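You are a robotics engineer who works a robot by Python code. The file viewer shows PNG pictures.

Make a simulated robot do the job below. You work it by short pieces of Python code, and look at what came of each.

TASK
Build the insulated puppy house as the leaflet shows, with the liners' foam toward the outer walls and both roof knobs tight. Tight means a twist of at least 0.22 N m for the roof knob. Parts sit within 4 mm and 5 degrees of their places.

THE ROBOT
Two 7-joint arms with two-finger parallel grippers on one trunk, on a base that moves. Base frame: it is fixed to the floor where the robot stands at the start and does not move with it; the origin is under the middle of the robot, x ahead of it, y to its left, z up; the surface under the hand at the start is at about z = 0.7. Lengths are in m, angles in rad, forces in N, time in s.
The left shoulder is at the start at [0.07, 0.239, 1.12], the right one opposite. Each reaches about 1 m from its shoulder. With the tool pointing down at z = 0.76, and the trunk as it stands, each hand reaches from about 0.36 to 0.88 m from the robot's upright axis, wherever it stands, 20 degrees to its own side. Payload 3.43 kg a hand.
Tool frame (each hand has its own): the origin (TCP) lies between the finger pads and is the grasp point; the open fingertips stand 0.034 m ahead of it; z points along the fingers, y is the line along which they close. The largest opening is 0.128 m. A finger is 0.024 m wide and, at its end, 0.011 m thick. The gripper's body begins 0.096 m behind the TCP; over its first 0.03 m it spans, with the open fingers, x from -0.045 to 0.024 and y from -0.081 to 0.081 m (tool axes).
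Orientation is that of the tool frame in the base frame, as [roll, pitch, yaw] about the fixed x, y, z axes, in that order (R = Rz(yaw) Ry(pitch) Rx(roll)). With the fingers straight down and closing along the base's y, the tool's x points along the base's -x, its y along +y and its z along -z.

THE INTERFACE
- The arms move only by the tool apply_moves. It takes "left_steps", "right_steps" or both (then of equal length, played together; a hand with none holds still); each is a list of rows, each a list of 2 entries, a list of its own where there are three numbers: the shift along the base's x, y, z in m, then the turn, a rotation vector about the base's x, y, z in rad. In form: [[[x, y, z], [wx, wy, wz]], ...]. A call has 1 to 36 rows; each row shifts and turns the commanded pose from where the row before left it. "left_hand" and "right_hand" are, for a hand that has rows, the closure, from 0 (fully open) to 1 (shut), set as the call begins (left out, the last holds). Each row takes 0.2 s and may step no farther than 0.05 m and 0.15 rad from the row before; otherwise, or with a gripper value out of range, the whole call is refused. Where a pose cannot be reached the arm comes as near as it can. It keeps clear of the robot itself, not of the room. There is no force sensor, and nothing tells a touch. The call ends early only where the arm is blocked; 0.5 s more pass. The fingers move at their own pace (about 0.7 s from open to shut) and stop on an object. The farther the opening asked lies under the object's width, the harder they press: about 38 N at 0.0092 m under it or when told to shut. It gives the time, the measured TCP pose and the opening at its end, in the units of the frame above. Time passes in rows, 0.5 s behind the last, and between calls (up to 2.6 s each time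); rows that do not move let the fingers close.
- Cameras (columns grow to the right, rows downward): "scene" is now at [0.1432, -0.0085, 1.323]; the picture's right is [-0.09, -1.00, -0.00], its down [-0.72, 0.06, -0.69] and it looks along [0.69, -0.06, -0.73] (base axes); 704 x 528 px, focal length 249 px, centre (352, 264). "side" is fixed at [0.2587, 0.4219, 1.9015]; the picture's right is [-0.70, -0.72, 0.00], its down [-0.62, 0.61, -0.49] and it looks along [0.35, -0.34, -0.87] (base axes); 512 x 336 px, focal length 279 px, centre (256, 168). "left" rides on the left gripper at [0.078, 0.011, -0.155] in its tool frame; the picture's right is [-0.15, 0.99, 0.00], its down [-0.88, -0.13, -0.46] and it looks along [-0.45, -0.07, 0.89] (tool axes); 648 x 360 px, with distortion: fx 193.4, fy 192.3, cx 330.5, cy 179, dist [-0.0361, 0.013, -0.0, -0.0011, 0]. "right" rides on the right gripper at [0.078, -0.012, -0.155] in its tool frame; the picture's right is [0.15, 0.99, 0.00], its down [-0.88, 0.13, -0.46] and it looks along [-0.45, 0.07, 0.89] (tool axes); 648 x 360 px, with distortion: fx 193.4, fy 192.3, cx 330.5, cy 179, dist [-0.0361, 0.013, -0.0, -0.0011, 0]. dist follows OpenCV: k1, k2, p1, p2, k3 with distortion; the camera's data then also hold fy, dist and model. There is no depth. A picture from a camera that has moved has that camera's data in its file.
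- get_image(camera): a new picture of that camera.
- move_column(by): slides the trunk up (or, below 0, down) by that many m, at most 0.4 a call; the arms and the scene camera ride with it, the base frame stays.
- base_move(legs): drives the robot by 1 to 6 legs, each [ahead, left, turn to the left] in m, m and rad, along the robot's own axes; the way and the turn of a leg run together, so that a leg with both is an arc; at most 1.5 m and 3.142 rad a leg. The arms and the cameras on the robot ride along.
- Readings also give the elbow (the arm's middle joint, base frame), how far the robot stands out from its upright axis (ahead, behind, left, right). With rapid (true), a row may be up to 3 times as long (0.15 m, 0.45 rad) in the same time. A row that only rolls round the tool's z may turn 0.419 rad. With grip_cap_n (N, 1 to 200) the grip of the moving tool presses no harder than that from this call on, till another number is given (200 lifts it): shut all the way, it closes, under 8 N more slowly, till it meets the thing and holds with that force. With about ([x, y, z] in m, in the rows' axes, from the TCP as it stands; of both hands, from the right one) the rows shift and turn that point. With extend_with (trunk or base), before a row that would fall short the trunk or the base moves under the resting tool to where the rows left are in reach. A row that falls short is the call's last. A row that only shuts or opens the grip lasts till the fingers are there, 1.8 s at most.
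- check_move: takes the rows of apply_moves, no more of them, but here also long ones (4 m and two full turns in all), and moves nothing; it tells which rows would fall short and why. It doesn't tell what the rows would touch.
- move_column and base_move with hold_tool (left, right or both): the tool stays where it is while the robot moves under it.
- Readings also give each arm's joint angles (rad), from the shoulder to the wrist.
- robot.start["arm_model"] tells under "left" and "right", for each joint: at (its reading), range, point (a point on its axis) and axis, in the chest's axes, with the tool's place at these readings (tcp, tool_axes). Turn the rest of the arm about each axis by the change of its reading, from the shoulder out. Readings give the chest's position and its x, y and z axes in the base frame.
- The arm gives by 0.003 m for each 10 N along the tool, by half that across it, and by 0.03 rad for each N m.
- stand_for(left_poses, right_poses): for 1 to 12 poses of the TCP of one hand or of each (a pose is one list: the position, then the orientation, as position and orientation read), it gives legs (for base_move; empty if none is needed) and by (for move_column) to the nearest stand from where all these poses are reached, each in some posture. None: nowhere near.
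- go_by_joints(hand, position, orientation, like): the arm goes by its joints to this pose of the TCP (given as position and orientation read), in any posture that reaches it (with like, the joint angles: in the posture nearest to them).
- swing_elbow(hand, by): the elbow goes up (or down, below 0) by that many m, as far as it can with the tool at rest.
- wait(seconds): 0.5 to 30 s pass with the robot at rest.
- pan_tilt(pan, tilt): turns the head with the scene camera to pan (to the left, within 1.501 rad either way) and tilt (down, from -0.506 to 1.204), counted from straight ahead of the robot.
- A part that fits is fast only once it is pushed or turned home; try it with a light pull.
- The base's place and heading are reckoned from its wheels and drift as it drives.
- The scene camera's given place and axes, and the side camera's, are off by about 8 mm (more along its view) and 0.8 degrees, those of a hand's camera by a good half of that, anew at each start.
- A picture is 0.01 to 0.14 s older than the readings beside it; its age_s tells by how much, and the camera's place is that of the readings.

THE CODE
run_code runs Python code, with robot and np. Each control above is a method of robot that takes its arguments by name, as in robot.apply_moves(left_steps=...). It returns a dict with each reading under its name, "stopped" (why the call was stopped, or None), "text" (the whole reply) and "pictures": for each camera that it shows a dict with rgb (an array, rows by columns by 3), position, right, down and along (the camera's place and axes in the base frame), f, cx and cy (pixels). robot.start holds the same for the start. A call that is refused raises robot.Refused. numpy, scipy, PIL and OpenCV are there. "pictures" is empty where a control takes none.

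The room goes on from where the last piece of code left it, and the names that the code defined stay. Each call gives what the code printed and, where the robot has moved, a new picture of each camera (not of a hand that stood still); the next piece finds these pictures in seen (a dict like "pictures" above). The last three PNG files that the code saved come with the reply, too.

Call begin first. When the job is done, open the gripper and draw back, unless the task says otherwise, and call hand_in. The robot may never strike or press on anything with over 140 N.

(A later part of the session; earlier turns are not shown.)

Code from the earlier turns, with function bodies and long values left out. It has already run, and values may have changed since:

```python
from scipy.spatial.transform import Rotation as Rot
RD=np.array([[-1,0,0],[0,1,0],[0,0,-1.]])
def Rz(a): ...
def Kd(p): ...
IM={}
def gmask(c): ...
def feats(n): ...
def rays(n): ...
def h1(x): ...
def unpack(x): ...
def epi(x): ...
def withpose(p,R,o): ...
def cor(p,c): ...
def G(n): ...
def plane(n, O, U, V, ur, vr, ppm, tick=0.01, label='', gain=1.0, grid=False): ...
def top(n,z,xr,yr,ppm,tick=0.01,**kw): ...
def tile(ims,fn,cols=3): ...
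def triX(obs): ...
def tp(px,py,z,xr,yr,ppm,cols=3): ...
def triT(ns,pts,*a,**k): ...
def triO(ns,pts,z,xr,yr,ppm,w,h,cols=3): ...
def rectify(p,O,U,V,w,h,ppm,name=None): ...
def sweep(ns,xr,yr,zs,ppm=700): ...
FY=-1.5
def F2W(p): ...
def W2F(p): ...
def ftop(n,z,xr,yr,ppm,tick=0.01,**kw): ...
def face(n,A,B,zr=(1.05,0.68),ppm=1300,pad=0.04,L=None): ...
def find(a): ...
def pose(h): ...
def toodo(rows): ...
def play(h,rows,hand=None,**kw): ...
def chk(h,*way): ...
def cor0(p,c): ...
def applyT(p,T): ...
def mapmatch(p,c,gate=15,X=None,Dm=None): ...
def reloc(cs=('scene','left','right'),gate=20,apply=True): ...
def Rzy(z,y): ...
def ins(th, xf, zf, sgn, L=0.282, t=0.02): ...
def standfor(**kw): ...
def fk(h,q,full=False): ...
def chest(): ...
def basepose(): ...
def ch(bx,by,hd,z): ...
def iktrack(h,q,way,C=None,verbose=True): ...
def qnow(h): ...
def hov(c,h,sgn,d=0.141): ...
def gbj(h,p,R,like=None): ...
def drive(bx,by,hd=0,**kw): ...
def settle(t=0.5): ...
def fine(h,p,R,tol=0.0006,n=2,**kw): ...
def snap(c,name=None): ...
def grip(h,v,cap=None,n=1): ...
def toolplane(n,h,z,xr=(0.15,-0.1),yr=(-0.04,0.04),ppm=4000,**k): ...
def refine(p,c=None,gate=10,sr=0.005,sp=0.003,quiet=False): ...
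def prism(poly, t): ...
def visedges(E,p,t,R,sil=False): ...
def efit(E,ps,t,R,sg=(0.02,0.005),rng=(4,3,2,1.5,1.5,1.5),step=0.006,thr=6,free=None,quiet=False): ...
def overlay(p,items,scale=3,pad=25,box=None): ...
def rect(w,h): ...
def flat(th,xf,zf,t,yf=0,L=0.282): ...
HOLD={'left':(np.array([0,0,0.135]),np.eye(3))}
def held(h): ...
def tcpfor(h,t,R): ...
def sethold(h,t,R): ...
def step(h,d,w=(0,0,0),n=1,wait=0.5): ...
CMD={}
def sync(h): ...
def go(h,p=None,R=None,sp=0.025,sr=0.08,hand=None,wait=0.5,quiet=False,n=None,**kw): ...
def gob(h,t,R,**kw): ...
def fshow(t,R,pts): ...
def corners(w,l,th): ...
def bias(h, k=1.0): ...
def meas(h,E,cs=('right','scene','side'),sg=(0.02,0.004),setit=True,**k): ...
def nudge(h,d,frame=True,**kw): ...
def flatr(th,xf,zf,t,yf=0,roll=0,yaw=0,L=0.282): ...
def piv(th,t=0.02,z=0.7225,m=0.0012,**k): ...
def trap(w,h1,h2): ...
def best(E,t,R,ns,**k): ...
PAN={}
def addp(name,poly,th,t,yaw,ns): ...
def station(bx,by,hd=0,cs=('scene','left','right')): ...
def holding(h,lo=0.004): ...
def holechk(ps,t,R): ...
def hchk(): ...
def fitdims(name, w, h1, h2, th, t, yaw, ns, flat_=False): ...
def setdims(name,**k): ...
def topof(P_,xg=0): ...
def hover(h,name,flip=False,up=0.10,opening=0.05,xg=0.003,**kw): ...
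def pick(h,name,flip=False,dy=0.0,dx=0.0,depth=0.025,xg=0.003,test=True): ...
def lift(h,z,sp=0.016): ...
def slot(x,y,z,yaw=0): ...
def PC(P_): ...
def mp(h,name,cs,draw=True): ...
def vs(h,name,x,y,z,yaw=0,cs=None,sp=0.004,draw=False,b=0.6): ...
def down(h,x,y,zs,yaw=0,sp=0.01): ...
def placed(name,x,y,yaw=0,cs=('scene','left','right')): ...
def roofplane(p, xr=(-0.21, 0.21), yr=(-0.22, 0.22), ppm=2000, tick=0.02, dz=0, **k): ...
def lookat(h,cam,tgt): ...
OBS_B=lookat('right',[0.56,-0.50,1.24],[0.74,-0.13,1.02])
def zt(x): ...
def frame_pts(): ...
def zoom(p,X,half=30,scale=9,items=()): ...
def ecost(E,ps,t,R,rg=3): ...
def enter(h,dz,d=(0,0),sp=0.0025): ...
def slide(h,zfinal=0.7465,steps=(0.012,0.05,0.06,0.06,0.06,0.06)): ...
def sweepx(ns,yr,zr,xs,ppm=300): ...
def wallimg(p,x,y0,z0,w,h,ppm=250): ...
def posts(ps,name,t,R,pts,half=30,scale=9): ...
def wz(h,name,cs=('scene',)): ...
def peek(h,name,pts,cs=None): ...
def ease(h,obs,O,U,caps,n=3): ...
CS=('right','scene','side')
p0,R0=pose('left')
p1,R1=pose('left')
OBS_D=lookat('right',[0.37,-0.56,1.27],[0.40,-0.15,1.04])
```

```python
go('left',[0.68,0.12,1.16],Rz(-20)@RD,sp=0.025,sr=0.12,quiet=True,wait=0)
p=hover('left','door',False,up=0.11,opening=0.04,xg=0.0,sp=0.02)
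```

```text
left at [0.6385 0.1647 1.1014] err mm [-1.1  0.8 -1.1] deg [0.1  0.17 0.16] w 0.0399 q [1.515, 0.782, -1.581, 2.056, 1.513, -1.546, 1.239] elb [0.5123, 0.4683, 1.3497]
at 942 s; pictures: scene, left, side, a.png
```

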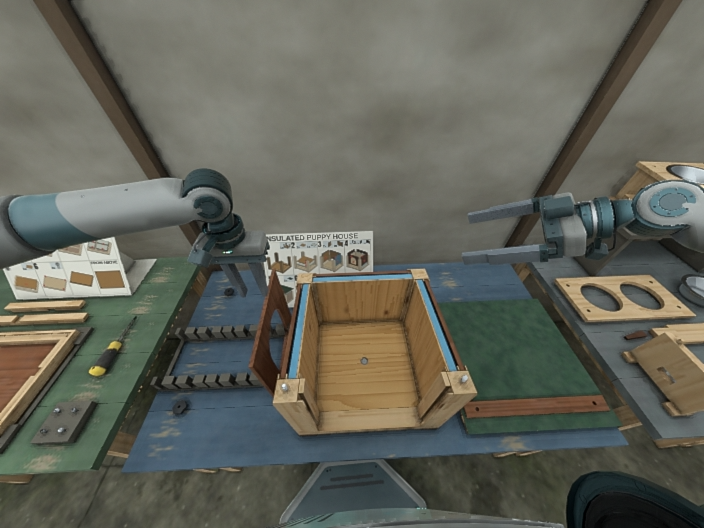

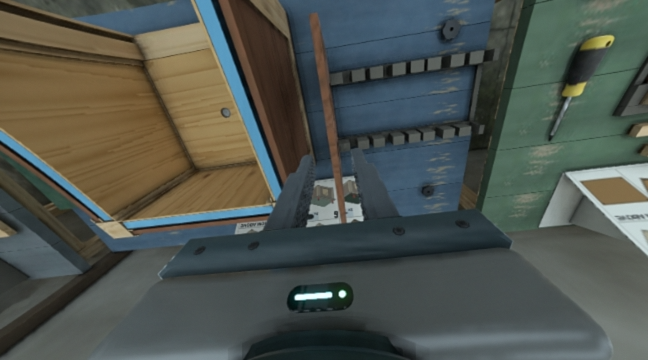

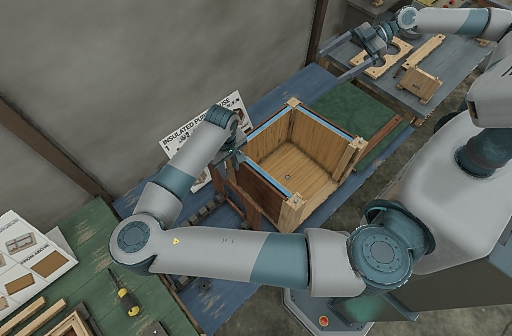

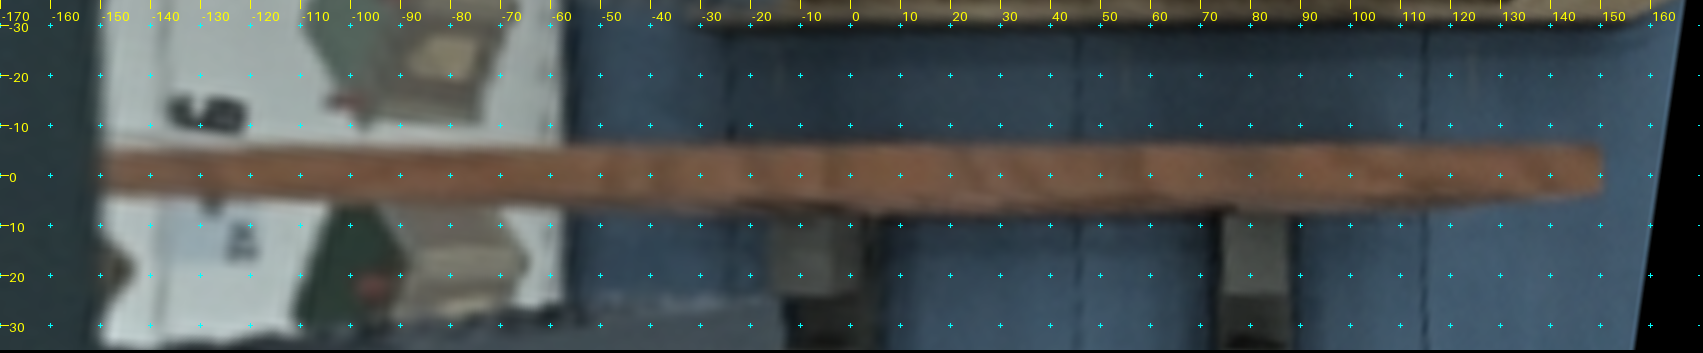

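```python
IM['lD']=refine(p)
g,Rt=pick('left','door',False,dy=-0.0008,dx=-0.0005,depth=0.02,xg=0.0)
lift('left',1.345)
station(-0.06,-0.22,0); holding('left')
gob('left',*slot(-0.179,0,1.085,-90),sp=0.012,sr=0.06); holding('left')
go('right',*OBS_D,sp=0.02,sr=0.08)
t,R,ps=mp('left','door',CS)
```

```text
refine left inl 42 / 63 rot [ 0.03 -0.06 -0.03] pos [-1.2 -0.  -0.2]
left at [0.6376 0.1613 0.9726] err mm [-2.5 -1.8  0.1] deg [ 0.15 -0.12 -0.3 ] w 0.0399 q [1.314, 0.749, -1.679, 1.972, 1.278, -1.388, 1.218] elb [0.5111, 0.4614, 1.2808]
left width 0.0202 [0.6396 0.1625 0.9725]
left width 0.0098 [0.6396 0.162  0.9724]
hold [  0.3   0.9 260.9] [ 0.03  0.17 -0.07]
base [-0.0628 -0.2212  0.4794]
reloc n [155, 187, 26] med px 0.24 yaw deg 0.095 shift mm [1.25 6.31]
reloc n [148, 187, 22] med px 0.20 yaw deg -0.005 shift mm [-0.09  0.01]
base [-0.0614 -0.2159  0.569 ]
left at [ 0.4015 -0.1037  1.3454] err mm [-1.1 -1.1 -0.5] deg [-0.22  0.25  0.14] w 0.0098 q [1.911, 0.562, -1.363, 2.026, 2.016, -1.768, -0.059] elb [0.3648, 0.2184, 1.4987]
right at [ 0.3758 -0.3857  1.2585] err mm [0.2 3.  1.3] deg [ 0.3  -0.04  0.13] w 0.1281 q [1.417, 1.302, -1.381, 2.32, 2.213, -0.728, -0.759] elb [0.144, -0.8629, 1.3548]
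refine right inl 53 / 71 rot [ 0.06 -0.02 -0.1 ] pos [-0.8 -2.1 -0.3]
refine scene inl 110 / 132 rot [-0.02 -0.05  0.02] pos [-0.5 -1.1 -0.2]
efit n [125, 223, 159] med px 0.20 change (body axes) deg [0.13 0.02 0.07] mm [-2.4  0.7  0.6] sd [0.08 0.09 0.08] [0.3 0.2 0.2]
hold [ -2.    1.6 261.5] [0.16 0.19 0.  ]
botT [-180.9  146.2 1083.8]
botS [-180.5 -155.8 1084.9]
topT [-179.1  147.2 1364.8]
topS [-178.7 -154.8 1365.9]
at 973 s; pictures: scene, right, left, side, a.png
```

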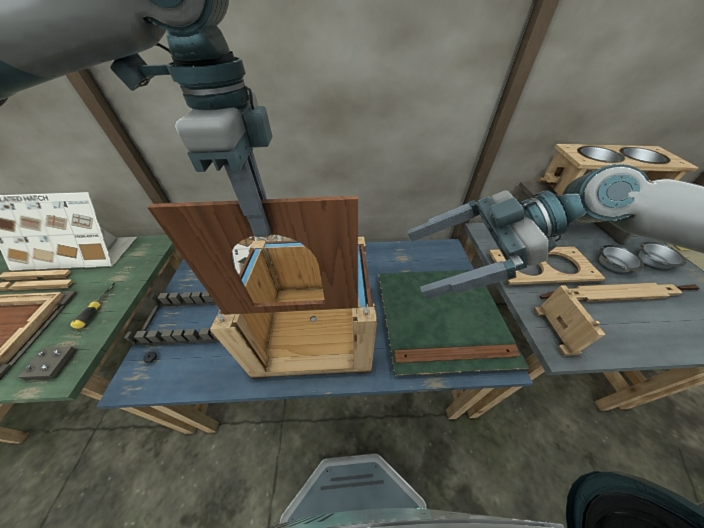

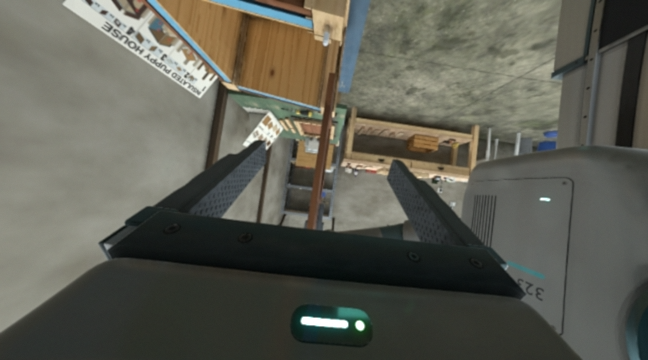

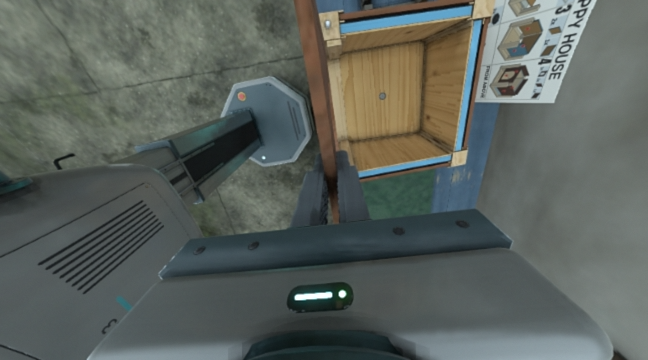

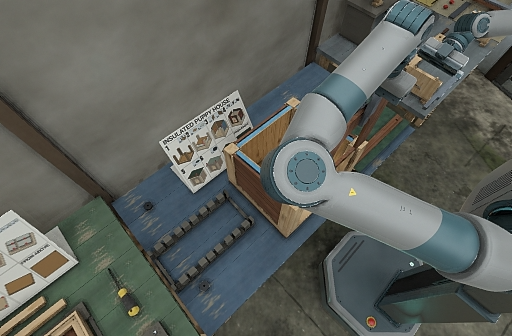

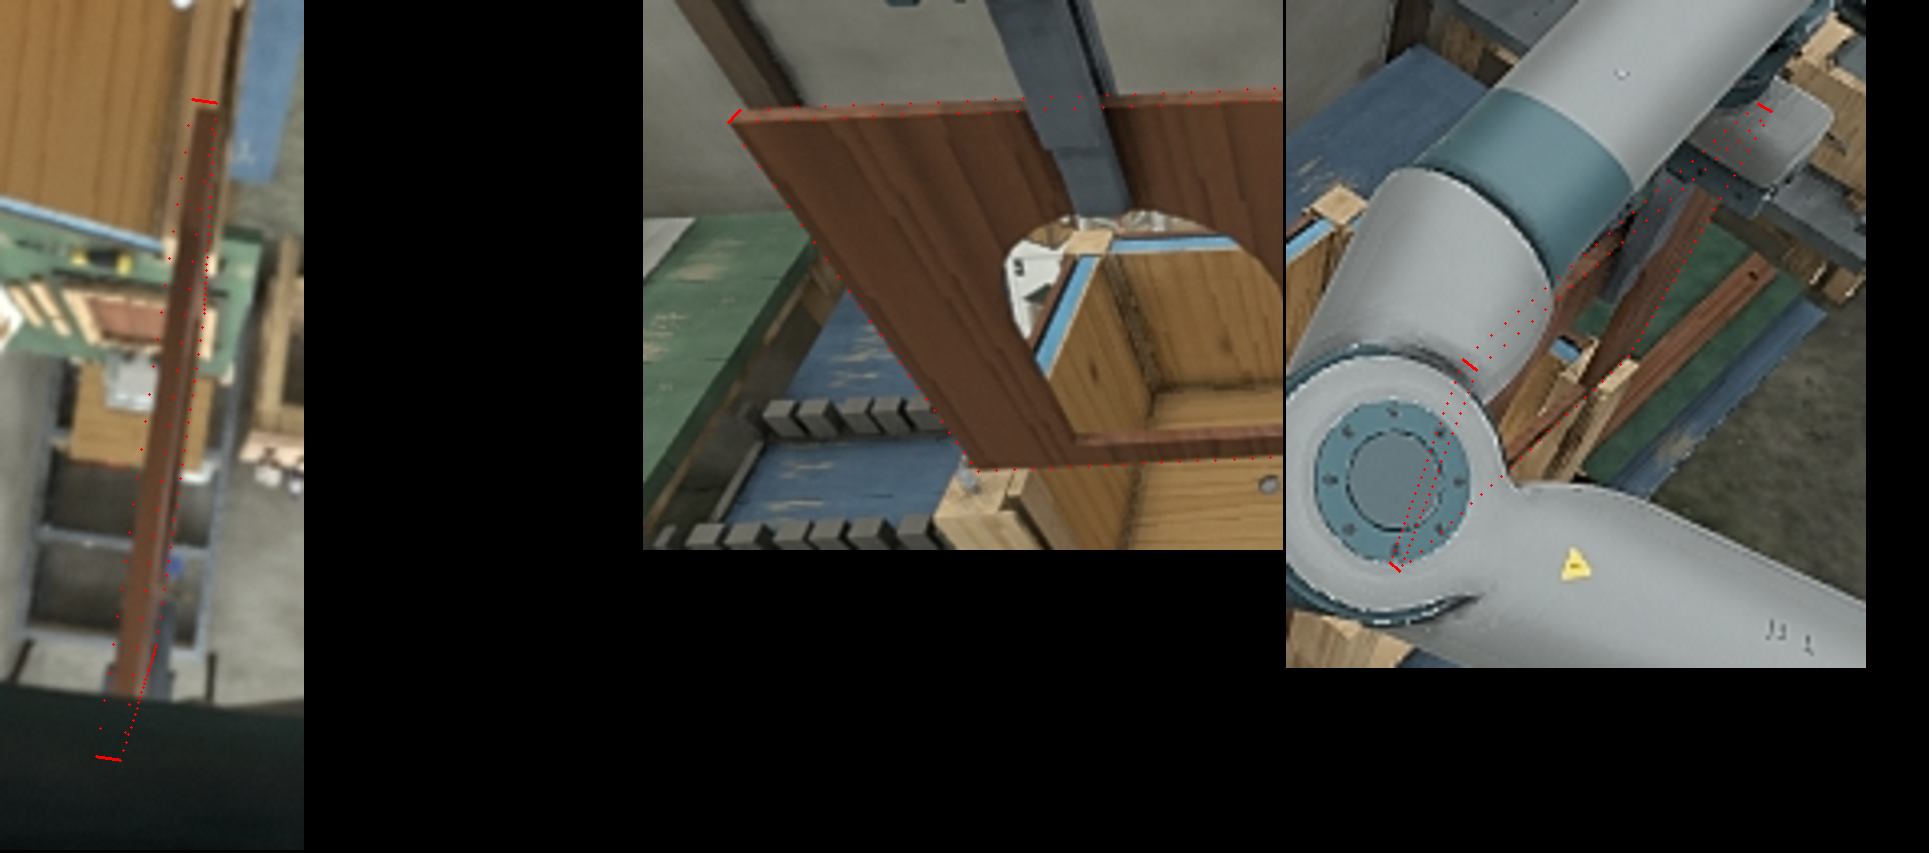

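```python
CS=('right','scene')
t,R,ps=vs('left','door',-0.179,0,1.05,-90,sp=0.006,b=0.8)
t,R,ps=vs('left','door',-0.179,0,1.038,-90)
PD=[(-0.179,-0.15,1.033),(-0.179,0.15,1.033)]
pl=refine(snap('left'))
posts(ps+[pl],'door',t,R,PD)
ecost(PAN['door']['E'],ps+[pl],t,R)
```

```text
left at [ 0.4    -0.0982  1.3101] err mm [-1.4  2.  -1.4] deg [-0.15  0.13  0.07] w 0.0098 q [1.85, 0.585, -1.391, 2.096, 1.941, -1.724, -0.04] elb [0.37, 0.2279, 1.4797]
refine right inl 52 / 68 rot [ 0.05  0.03 -0.08] pos [-0.5 -2.5  0.3]
refine scene inl 111 / 136 rot [-0.03 -0.04  0.02] pos [-0.2 -0.7  0.1]
efit n [155, 222] med px 0.22 change (body axes) deg [-0.21 -0.25  0.41] mm [-1.7  0.9 -1.5] sd [0.08 0.1  0.07] [0.3 0.2 0.3]
hold [ -3.7   2.6 260. ] [-0.05 -0.07  0.41]
botT [-179.2  150.6 1049.2]
botS [-181.  -151.4 1051.3]
topT [-179.6  152.6 1330.1]
topS [-181.4 -149.4 1332.3]
left at [ 0.4031 -0.1007  1.2975] err mm [ 1.7 -1.1 -0.5] deg [ 0.1  -0.14 -0.51] w 0.0098 q [1.831, 0.578, -1.405, 2.103, 1.915, -1.717, -0.033] elb [0.3716, 0.2274, 1.4699]
refine right inl 51 / 65 rot [ 0.07 -0.02 -0.1 ] pos [-0.7 -2.  -0.6]
refine scene inl 121 / 143 rot [-0.03 -0.05  0.02] pos [-0.4 -0.7 -0.3]
efit n [162, 221] med px 0.19 change (body axes) deg [ 0.05 -0.04 -0.17] mm [ 0.6 -1.7  1.1] sd [0.07 0.1  0.07] [0.3 0.2 0.2]
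hold [ -3.1   0.9 261.1] [ 0.01 -0.11  0.24]
botT [-177.4  151.  1036.6]
botS [-179.2 -151.  1036.2]
topT [-177.8  150.7 1317.6]
topS [-179.6 -151.3 1317.2]
refine left inl 49 / 76 rot [ 0.06 -0.03  0.05] pos [ 1.4 -0.3  0.4]
right [-151.   -5.    0.] [151.  -5.   0.] sil outward px [3.   2.5  1.25] mm/px 2.7
right [151.  -5.   0.] [ 151.   -5. -281.] sil outward px [ 0.25  0.12 -1.  ] mm/px 3.2
right [ 151.   -5. -281.] [-151.   -5. -281.] sil outward px [-0.75  0.    0.25] mm/px 2.4
right [-151.    5. -281.] [-151.    5.    0.] sil outward px [ 0.25 -0.12  0.  ] mm/px 1.7
right [-151.   -5. -281.] [-151.   -5.    0.] in outward px [3.   3.   0.25] mm/px 1.7
scene [-151.   -5.    0.] [151.  -5.   0.] sil outward px [-0.5  -0.25  0.  ] mm/px 2.5
scene [151.  -5.   0.] [ 151.   -5. -281.] sil outward px [0.75 0.   0.  ] mm/px 2.3
scene [ 151.    5. -281.] [-151.    5. -281.] sil outward px [-0.25 -0.25 -0.25] mm/px 1.7
scene [ 151.   -5. -281.] [-151.   -5. -281.] in outward px [0. 3. 3.] mm/px 1.7
scene [-151.   -5. -281.] [-151.   -5.    0.] sil outward px [0. 0. 0.] mm/px 2.0
left [-151.    5.    0.] [151.   5.   0.] sil outward px [-3.    0.   -0.25] mm/px 2.2
left [151.   5.   0.] [ 151.    5. -281.] sil outward px [-0.5 -0.5 -3. ] mm/px 1.5
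left [ 151.    5. -281.] [-151.    5. -281.] in outward px [0.   0.25 1.  ] mm/px 0.8
left [ 151.   -5. -281.] [-151.   -5. -281.] sil outward px [ 0.   -0.25  0.  ] mm/px 0.8
left [-151.    5. -281.] [-151.    5.    0.] sil outward px [ 0.75  0.12 -0.25] mm/px 1.9
at 978 s; pictures: scene, left, side, a.png
```

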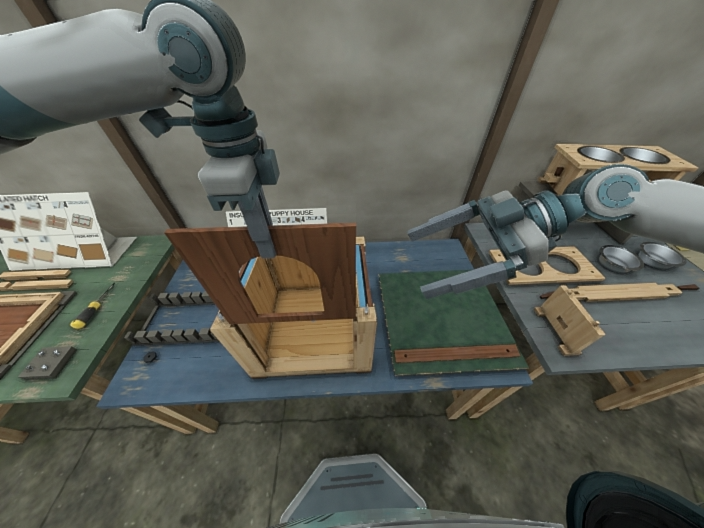

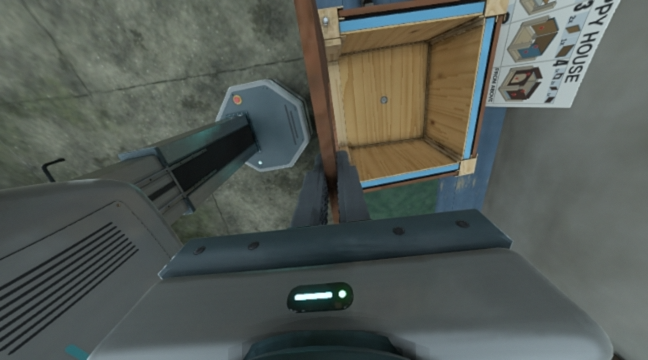

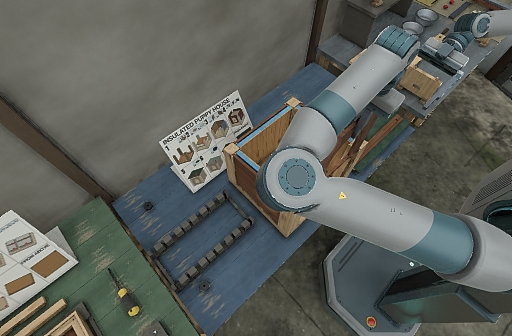

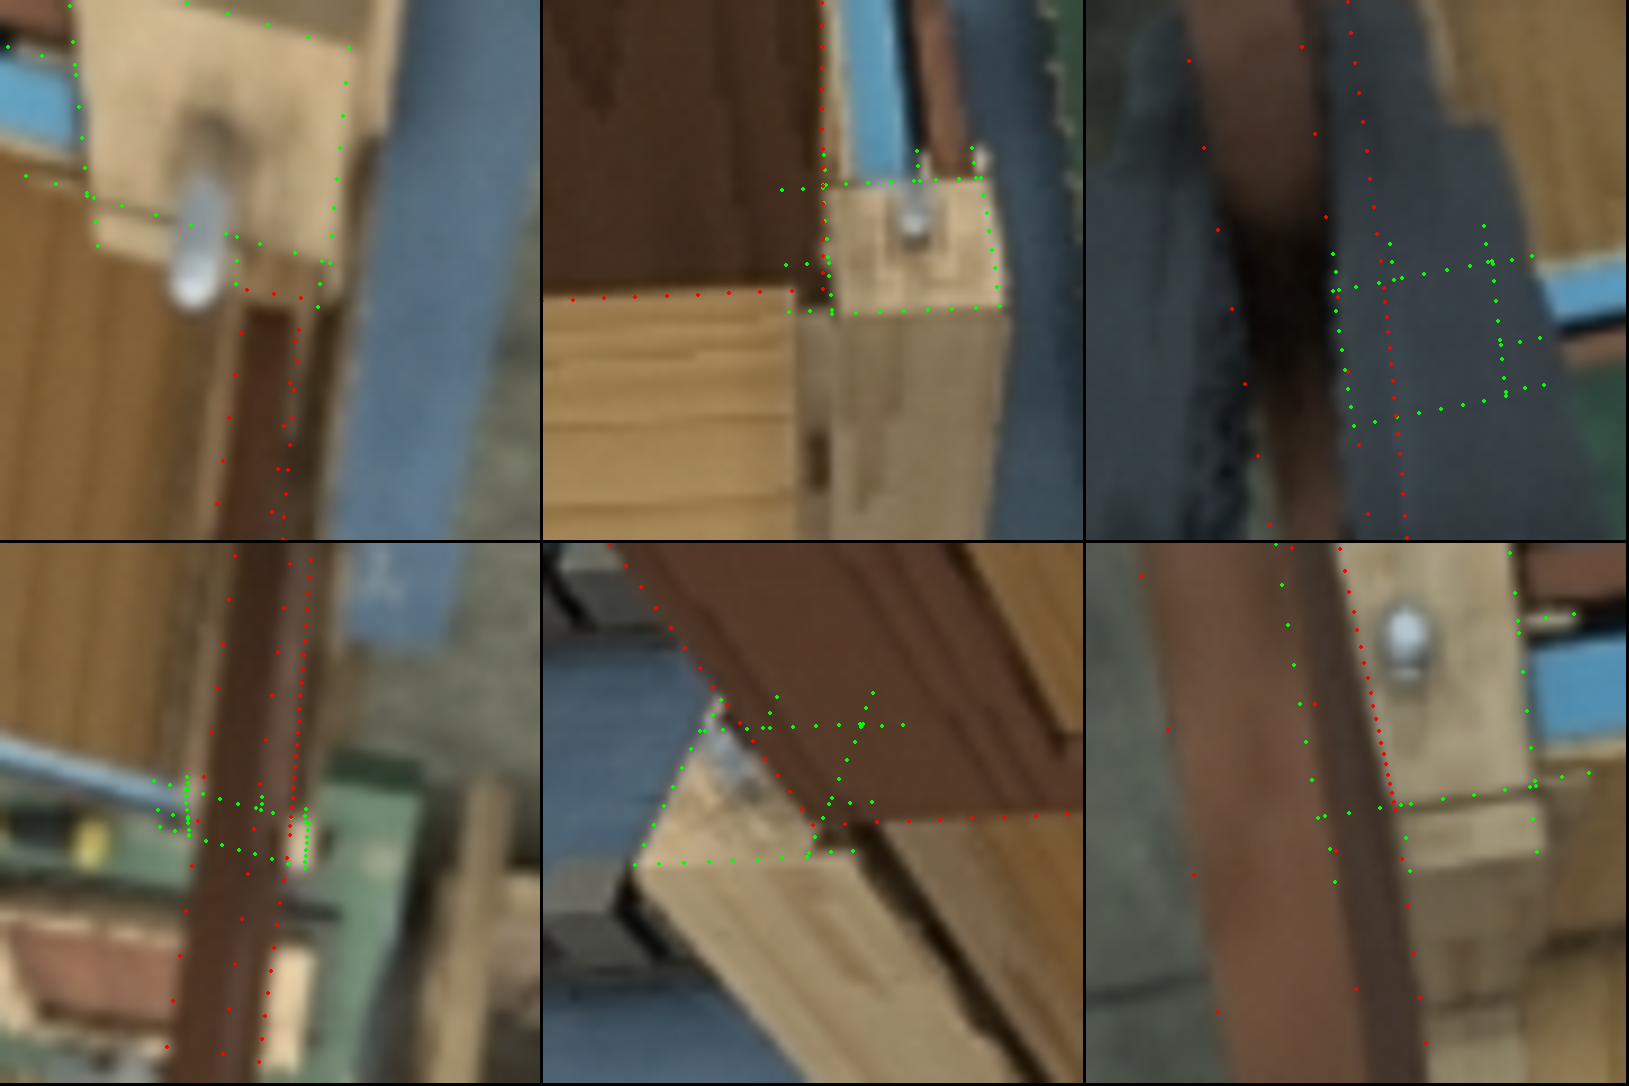

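```python
t,R,ps=vs('left','door',-0.1795,0,1.035,-90,sp=0.002)
c_=[W2F(t+R@[s*0.151,0,0]) for s in(1,-1)]
if max(abs(c[0]+0.1793) for c in c_)<0.0013 and abs(c_[0][1]+c_[1][1])/2<0.0012:
    enter('left',0.011,sp=0.002)
    t,R,ps=mp('left','door',CS,False)
pl=refine(snap('left'))
posts(ps+[pl],'door',t,R,PD)
```

```text
left at [ 0.4031 -0.1013  1.2965] err mm [ 0.8 -0.9  0.4] deg [ 0.06 -0.09 -0.34] w 0.0098 q [1.829, 0.576, -1.407, 2.105, 1.913, -1.716, -0.031] elb [0.3761, 0.2242, 1.4719]
refine right inl 52 / 68 rot [ 0.07  0.01 -0.1 ] pos [-0.7 -2.2 -0.1]
refine scene inl 116 / 141 rot [-0.01 -0.04  0.03] pos [-0.3 -1.1 -0.3]
efit n [161, 225] med px 0.19 change (body axes) deg [-0.01  0.05  0.03] mm [ 0.3 -0.2  0.1] sd [0.07 0.1  0.07] [0.3 0.2 0.2]
hold [ -2.8   0.7 261.1] [-0.   -0.06  0.27]
botT [-177.6  150.7 1035.8]
botS [-179.5 -151.2 1035.2]
topT [-178.   150.2 1316.8]
topS [-179.9 -151.8 1316.2]
refine left inl 45 / 69 rot [ 0.11 -0.    0.02] pos [ 0.4  0.3 -0.5]
at 979 s; pictures: scene, side, a.png
```

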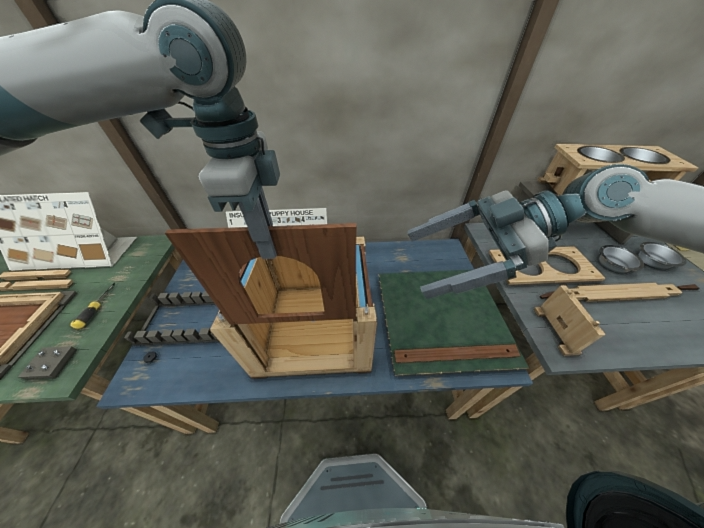

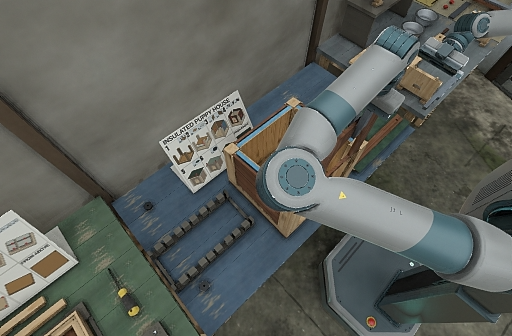

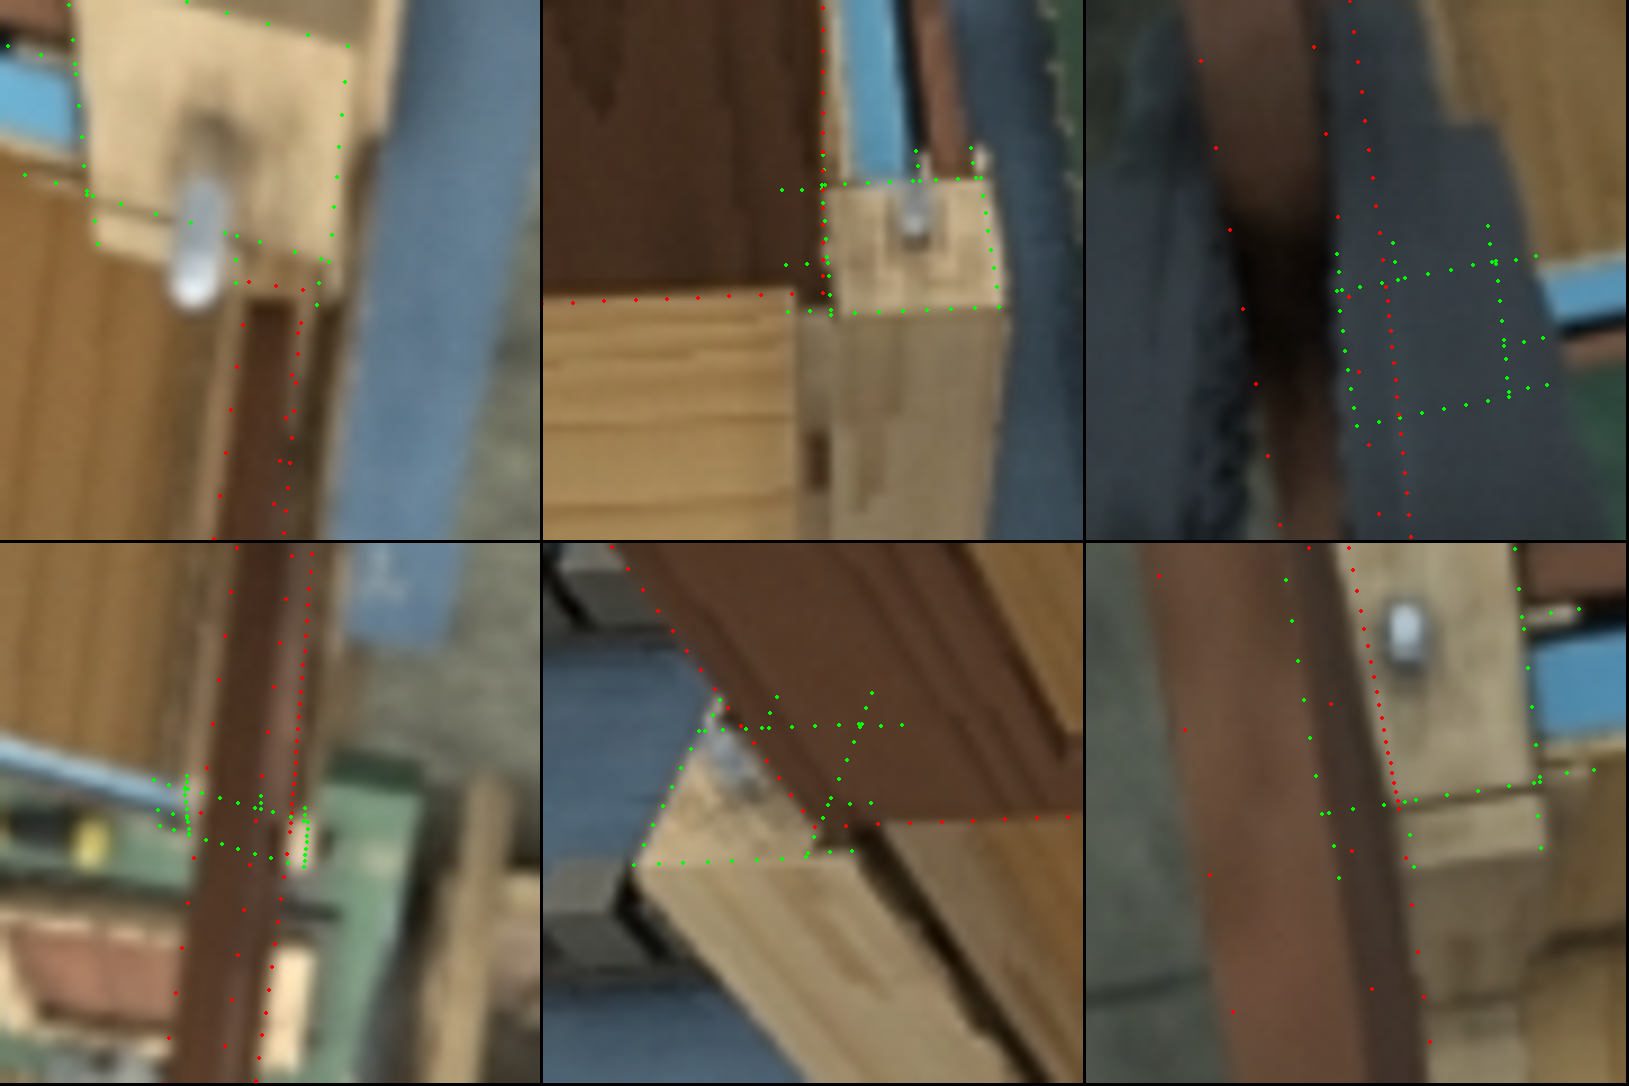

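```python
p0,R0=CMD['left']; go('left',p0+Rz(FY)@[-0.0012,0,0],Rz(0.4)@R0,sp=0.002)
t,R,ps=mp('left','door',CS,False)
c_=[W2F(t+R@[s*0.151,0,0]) for s in(1,-1)]
if max(abs(c[0]+0.1793) for c in c_)<0.0014 and abs(c_[0][1]+c_[1][1])/2<0.0013:
    enter('left',0.012,sp=0.002)
    t,R,ps=mp('left','door',CS,False)
pl=refine(snap('left'))
posts(ps+[pl],'door',t,R,PD)
```

```text
left at [ 0.3996 -0.0998  1.2955] err mm [-1.5  0.6 -0.6] deg [ 0.01 -0.14 -0.28] w 0.0098 q [1.831, 0.578, -1.407, 2.11, 1.916, -1.716, -0.019] elb [0.3745, 0.227, 1.4724]
refine right inl 54 / 69 rot [ 0.06 -0.   -0.09] pos [-0.4 -2.1 -0.3]
refine scene inl 115 / 137 rot [-0.02 -0.04  0.02] pos [-0.  -0.8 -0.2]
efit n [157, 219] med px 0.20 change (body axes) deg [ 0.09  0.04 -0.08] mm [-0.8  1.2 -1.1] sd [0.07 0.1  0.07] [0.4 0.3 0.2]
hold [ -3.6   1.8 260.1] [ 0.09 -0.01  0.19]
botT [-181.   151.3 1035.6]
botS [-180.1 -150.7 1035.1]
topT [-181.3  150.8 1316.6]
topS [-180.4 -151.2 1316.1]
refine left inl 42 / 69 rot [-0.04 -0.01 -0.02] pos [ 0.4 -0.2 -0.4]
at 981 s; pictures: scene, side, a.png
```

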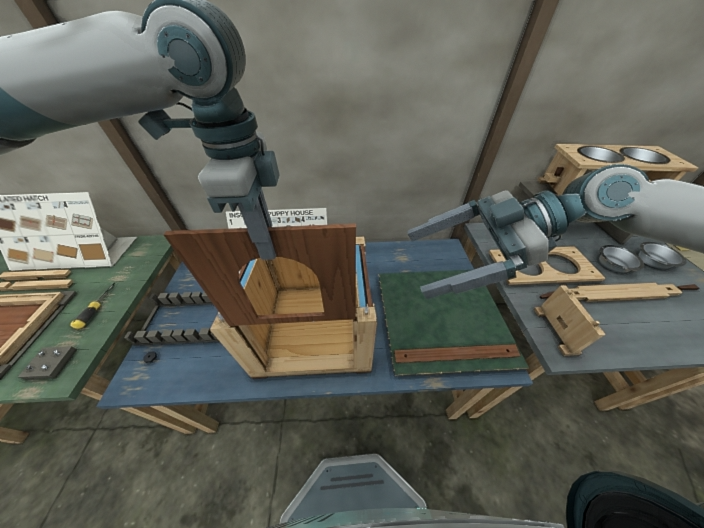

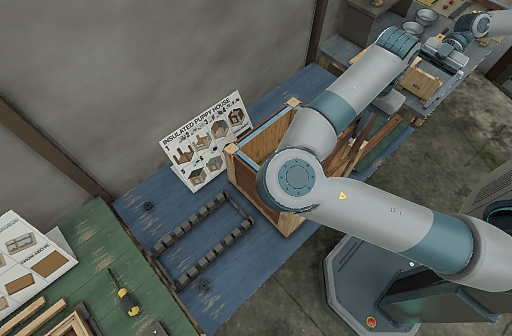

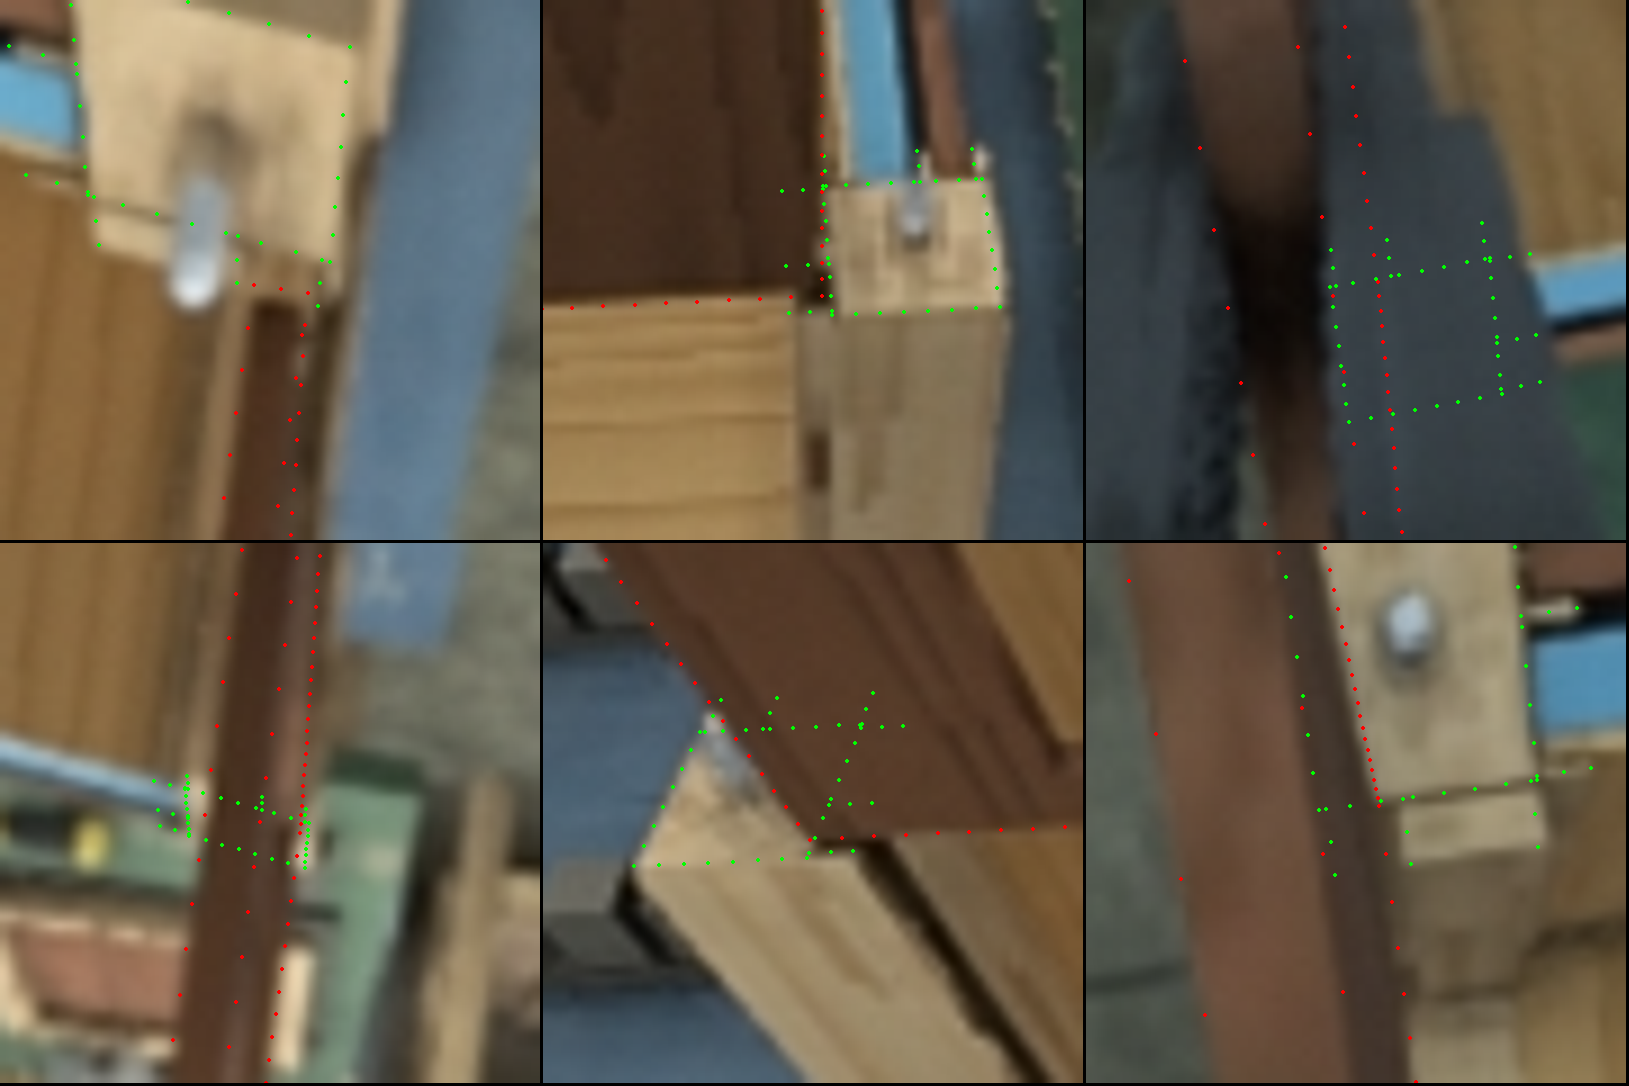

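```python
p0,R0=CMD['left']; go('left',p0+Rz(FY)@[0.0009,-0.0003,-0.002],Rz(-0.1)@R0,sp=0.002)
t,R,ps=mp('left','door',CS,False)
c_=[W2F(t+R@[s*0.151,0,0]) for s in(1,-1)]
if max(abs(c[0]+0.1793) for c in c_)<0.0016 and abs(c_[0][1]+c_[1][1])/2<0.0013:
    enter('left',0.010,sp=0.002)
    t,R,ps=mp('left','door',CS,False)
pl=refine(snap('left'))
posts(ps+[pl],'door',t,R,PD)
```

```text
left at [ 0.4006 -0.1017  1.2952] err mm [-1.4 -1.   1.1] deg [ 0.01 -0.03 -0.18] w 0.0098 q [1.827, 0.578, -1.408, 2.11, 1.911, -1.714, -0.021] elb [0.3741, 0.2268, 1.4725]
refine right inl 54 / 70 rot [ 0.07 -0.   -0.1 ] pos [-0.7 -2.1 -0.3]
refine scene inl 116 / 144 rot [-0.03 -0.04  0.02] pos [-0.3 -0.7 -0.1]
efit n [164, 221] med px 0.20 change (body axes) deg [ 0.03 -0.01  0.06] mm [ 2.  -0.3  1.8] sd [0.07 0.1  0.07] [0.3 0.2 0.2]
hold [ -1.6   1.5 261.9] [ 0.11 -0.02  0.24]
botT [-180.2  151.2 1033.7]
botS [-179.6 -150.8 1033.2]
topT [-180.4  150.8 1314.7]
topS [-179.7 -151.2 1314.2]
entered mm [ 0.8  0.  -9.2] of 10.0 turn deg [ 0.17  0.05 -0.06]
refine right inl 51 / 67 rot [ 0.09  0.01 -0.12] pos [-0.8 -2.  -0.3]
refine scene inl 121 / 149 rot [-0.03 -0.04  0.02] pos [-0.  -0.6 -0. ]
efit n [170, 221] med px 0.20 change (body axes) deg [-0.21 -0.24  0.28] mm [-1.6  0.1 -0.3] sd [0.07 0.11 0.07] [0.4 0.2 0.3]
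hold [ -3.2   1.6 261.6] [-0.1  -0.27  0.52]
botT [-179.1  150.6 1024.5]
botS [-179.9 -151.4 1024.7]
topT [-180.   150.8 1305.5]
topS [-180.8 -151.2 1305.7]
refine left inl 49 / 70 rot [-0.02 -0.05  0.09] pos [ 0.2 -0.7  0.3]
at 986 s; pictures: scene, left, side, a.png
```

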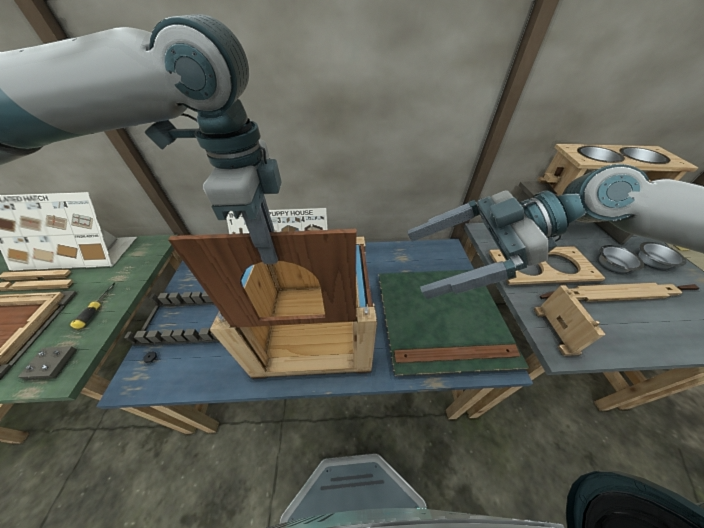

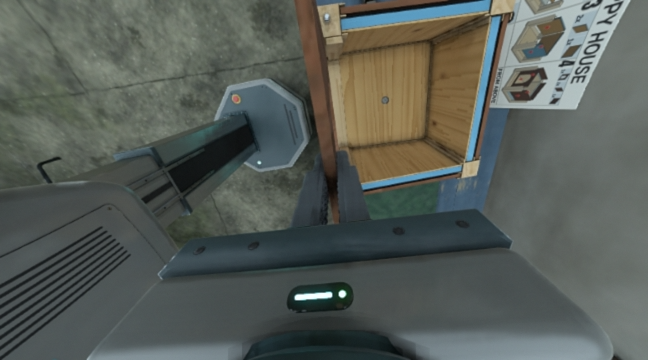

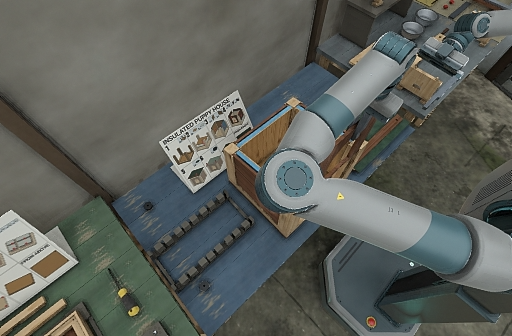

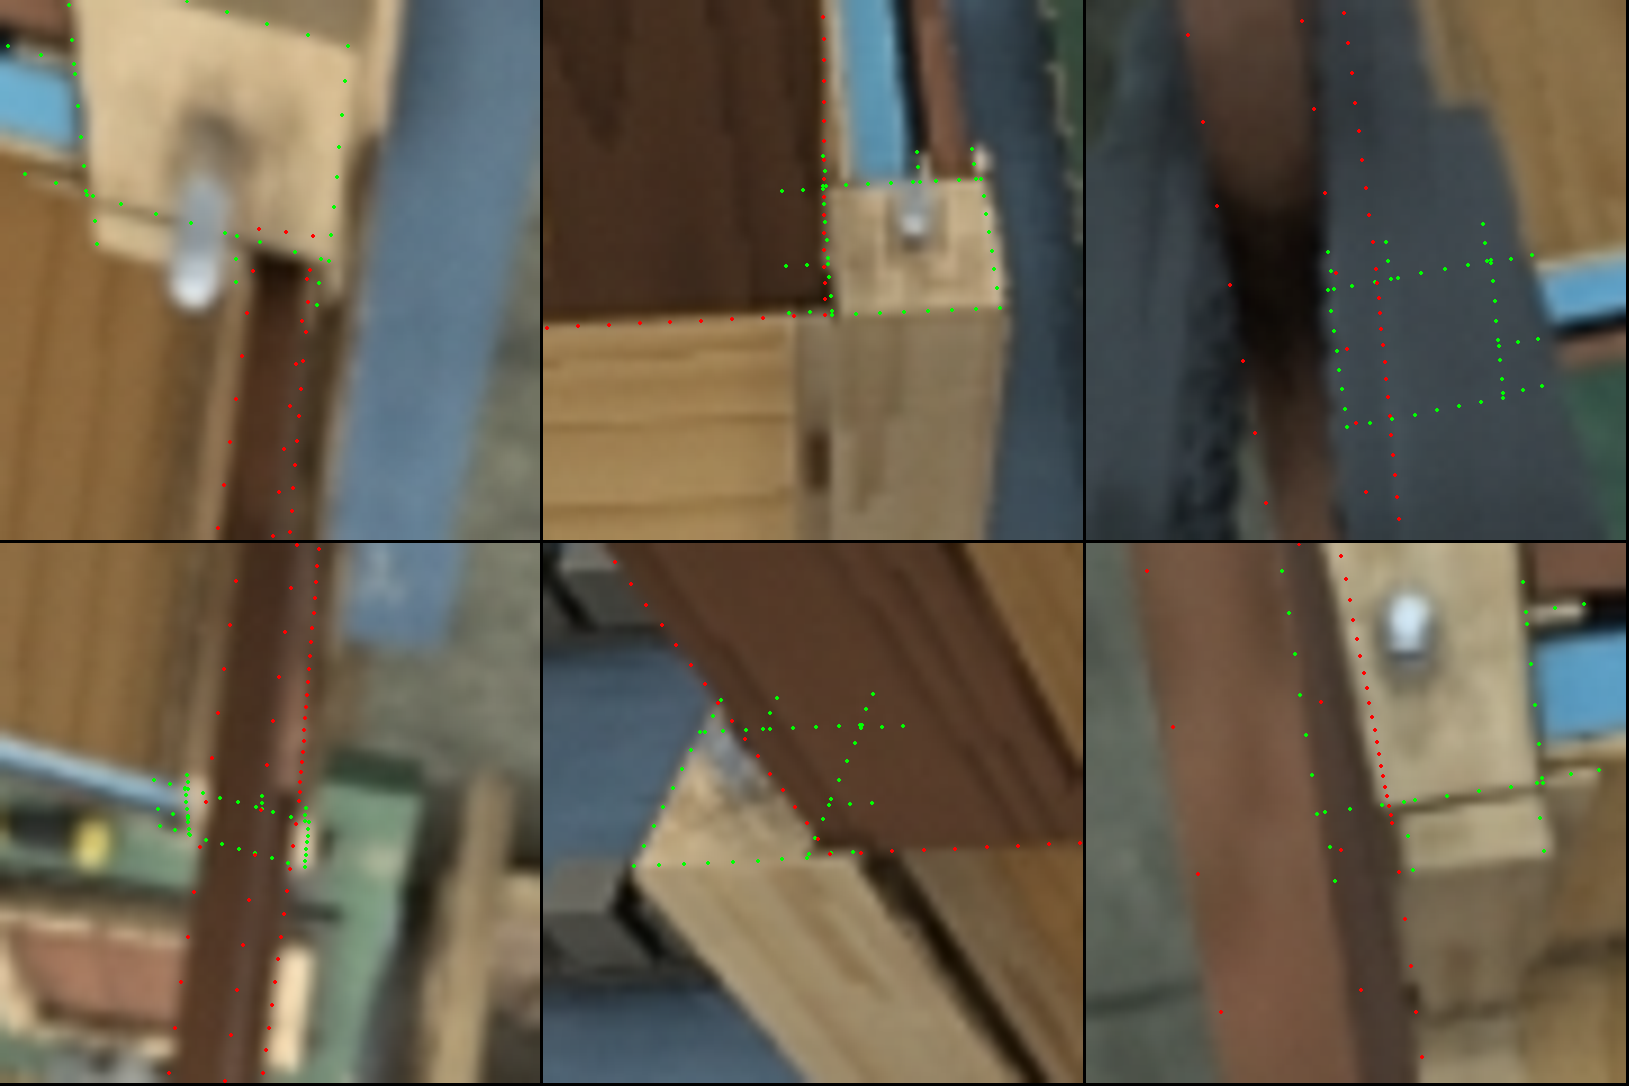

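```python
p0,R0=pose('left'); enter('left',0.010,d=(0.0003,0),sp=0.0025); p1,R1=pose('left')
assert p0[2]-p1[2]>0.0075 and np.linalg.norm(Rot.from_matrix(R1@R0.T).as_rotvec(degrees=True))<0.55
slide('left',0.7465,steps=(0.012,0.05,0.06,0.06,0.06,0.06))
grip('left',1-0.03/0.128)
go('left',CMD['left'][0]+[0,0,0.16],sp=0.015)
ps=placed('door',-0.179,0,-90)
```

```text
entered mm [ 0.3  0.6 -9.6] of 10.0 turn deg [-0.4   0.25  0.11]
left at [ 0.4033 -0.1008  1.2633] err mm [ 1.  -0.1  1.2] deg [ 0.01  0.27 -0.12] w 0.0098 q [1.775, 0.583, -1.433, 2.135, 1.854, -1.684, -0.016] elb [0.375, 0.2305, 1.4507]
left at [ 0.401  -0.1018  1.2135] err mm [-1.3 -1.1  1.4] deg [ 0.12 -0.09 -0.12] w 0.0098 q [1.705, 0.59, -1.492, 2.18, 1.749, -1.63, 0.003] elb [0.3823, 0.2312, 1.4222]
left at [ 0.4014 -0.1004  1.1541] err mm [-0.9  0.3  2. ] deg [ 0.07  0.1  -0.18] w 0.0098 q [1.604, 0.593, -1.553, 2.197, 1.614, -1.581, 0.007] elb [0.383, 0.2313, 1.3842]
left at [ 0.4013 -0.1004  1.0939] err mm [-1.   0.3  1.8] deg [ 0.07  0.04 -0.06] w 0.0098 q [1.51, 0.593, -1.625, 2.196, 1.477, -1.525, 0.01] elb [0.3838, 0.2337, 1.345]
left at [ 0.4013 -0.1006  1.0329] err mm [-1.   0.1  0.8] deg [ 0.18  0.04 -0.06] w 0.0098 q [1.41, 0.586, -1.686, 2.162, 1.342, -1.477, -0.002] elb [0.3803, 0.2296, 1.3085]
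left at [ 0.4018 -0.1013  1.0153] err mm [-0.5 -0.6  0. ] deg [ 0.18 -0.09 -0.06] w 0.0098 q [1.391, 0.579, -1.714, 2.147, 1.309, -1.454, -0.002] elb [0.3811, 0.2254, 1.2998]
left at [ 0.4012 -0.1018  1.0088] err mm [-1.1 -1.1  0.7] deg [ 0.24  0.04 -0.18] w 0.0098 q [1.381, 0.578, -1.719, 2.138, 1.297, -1.449, -0.009] elb [0.3779, 0.223, 1.2967]
bottom z 0.7472021461295537
left width 0.0299 [ 0.4034 -0.1019  1.0092]
left at [ 0.4025 -0.1027  1.1692] err mm [ 0.3 -2.   1.1] deg [ 0.12 -0.03 -0.24] w 0.0299 q [1.641, 0.588, -1.559, 2.194, 1.648, -1.58, 0.009] elb [0.3813, 0.2297, 1.3985]
at 1006 s; pictures: scene, left, side, a.png
```

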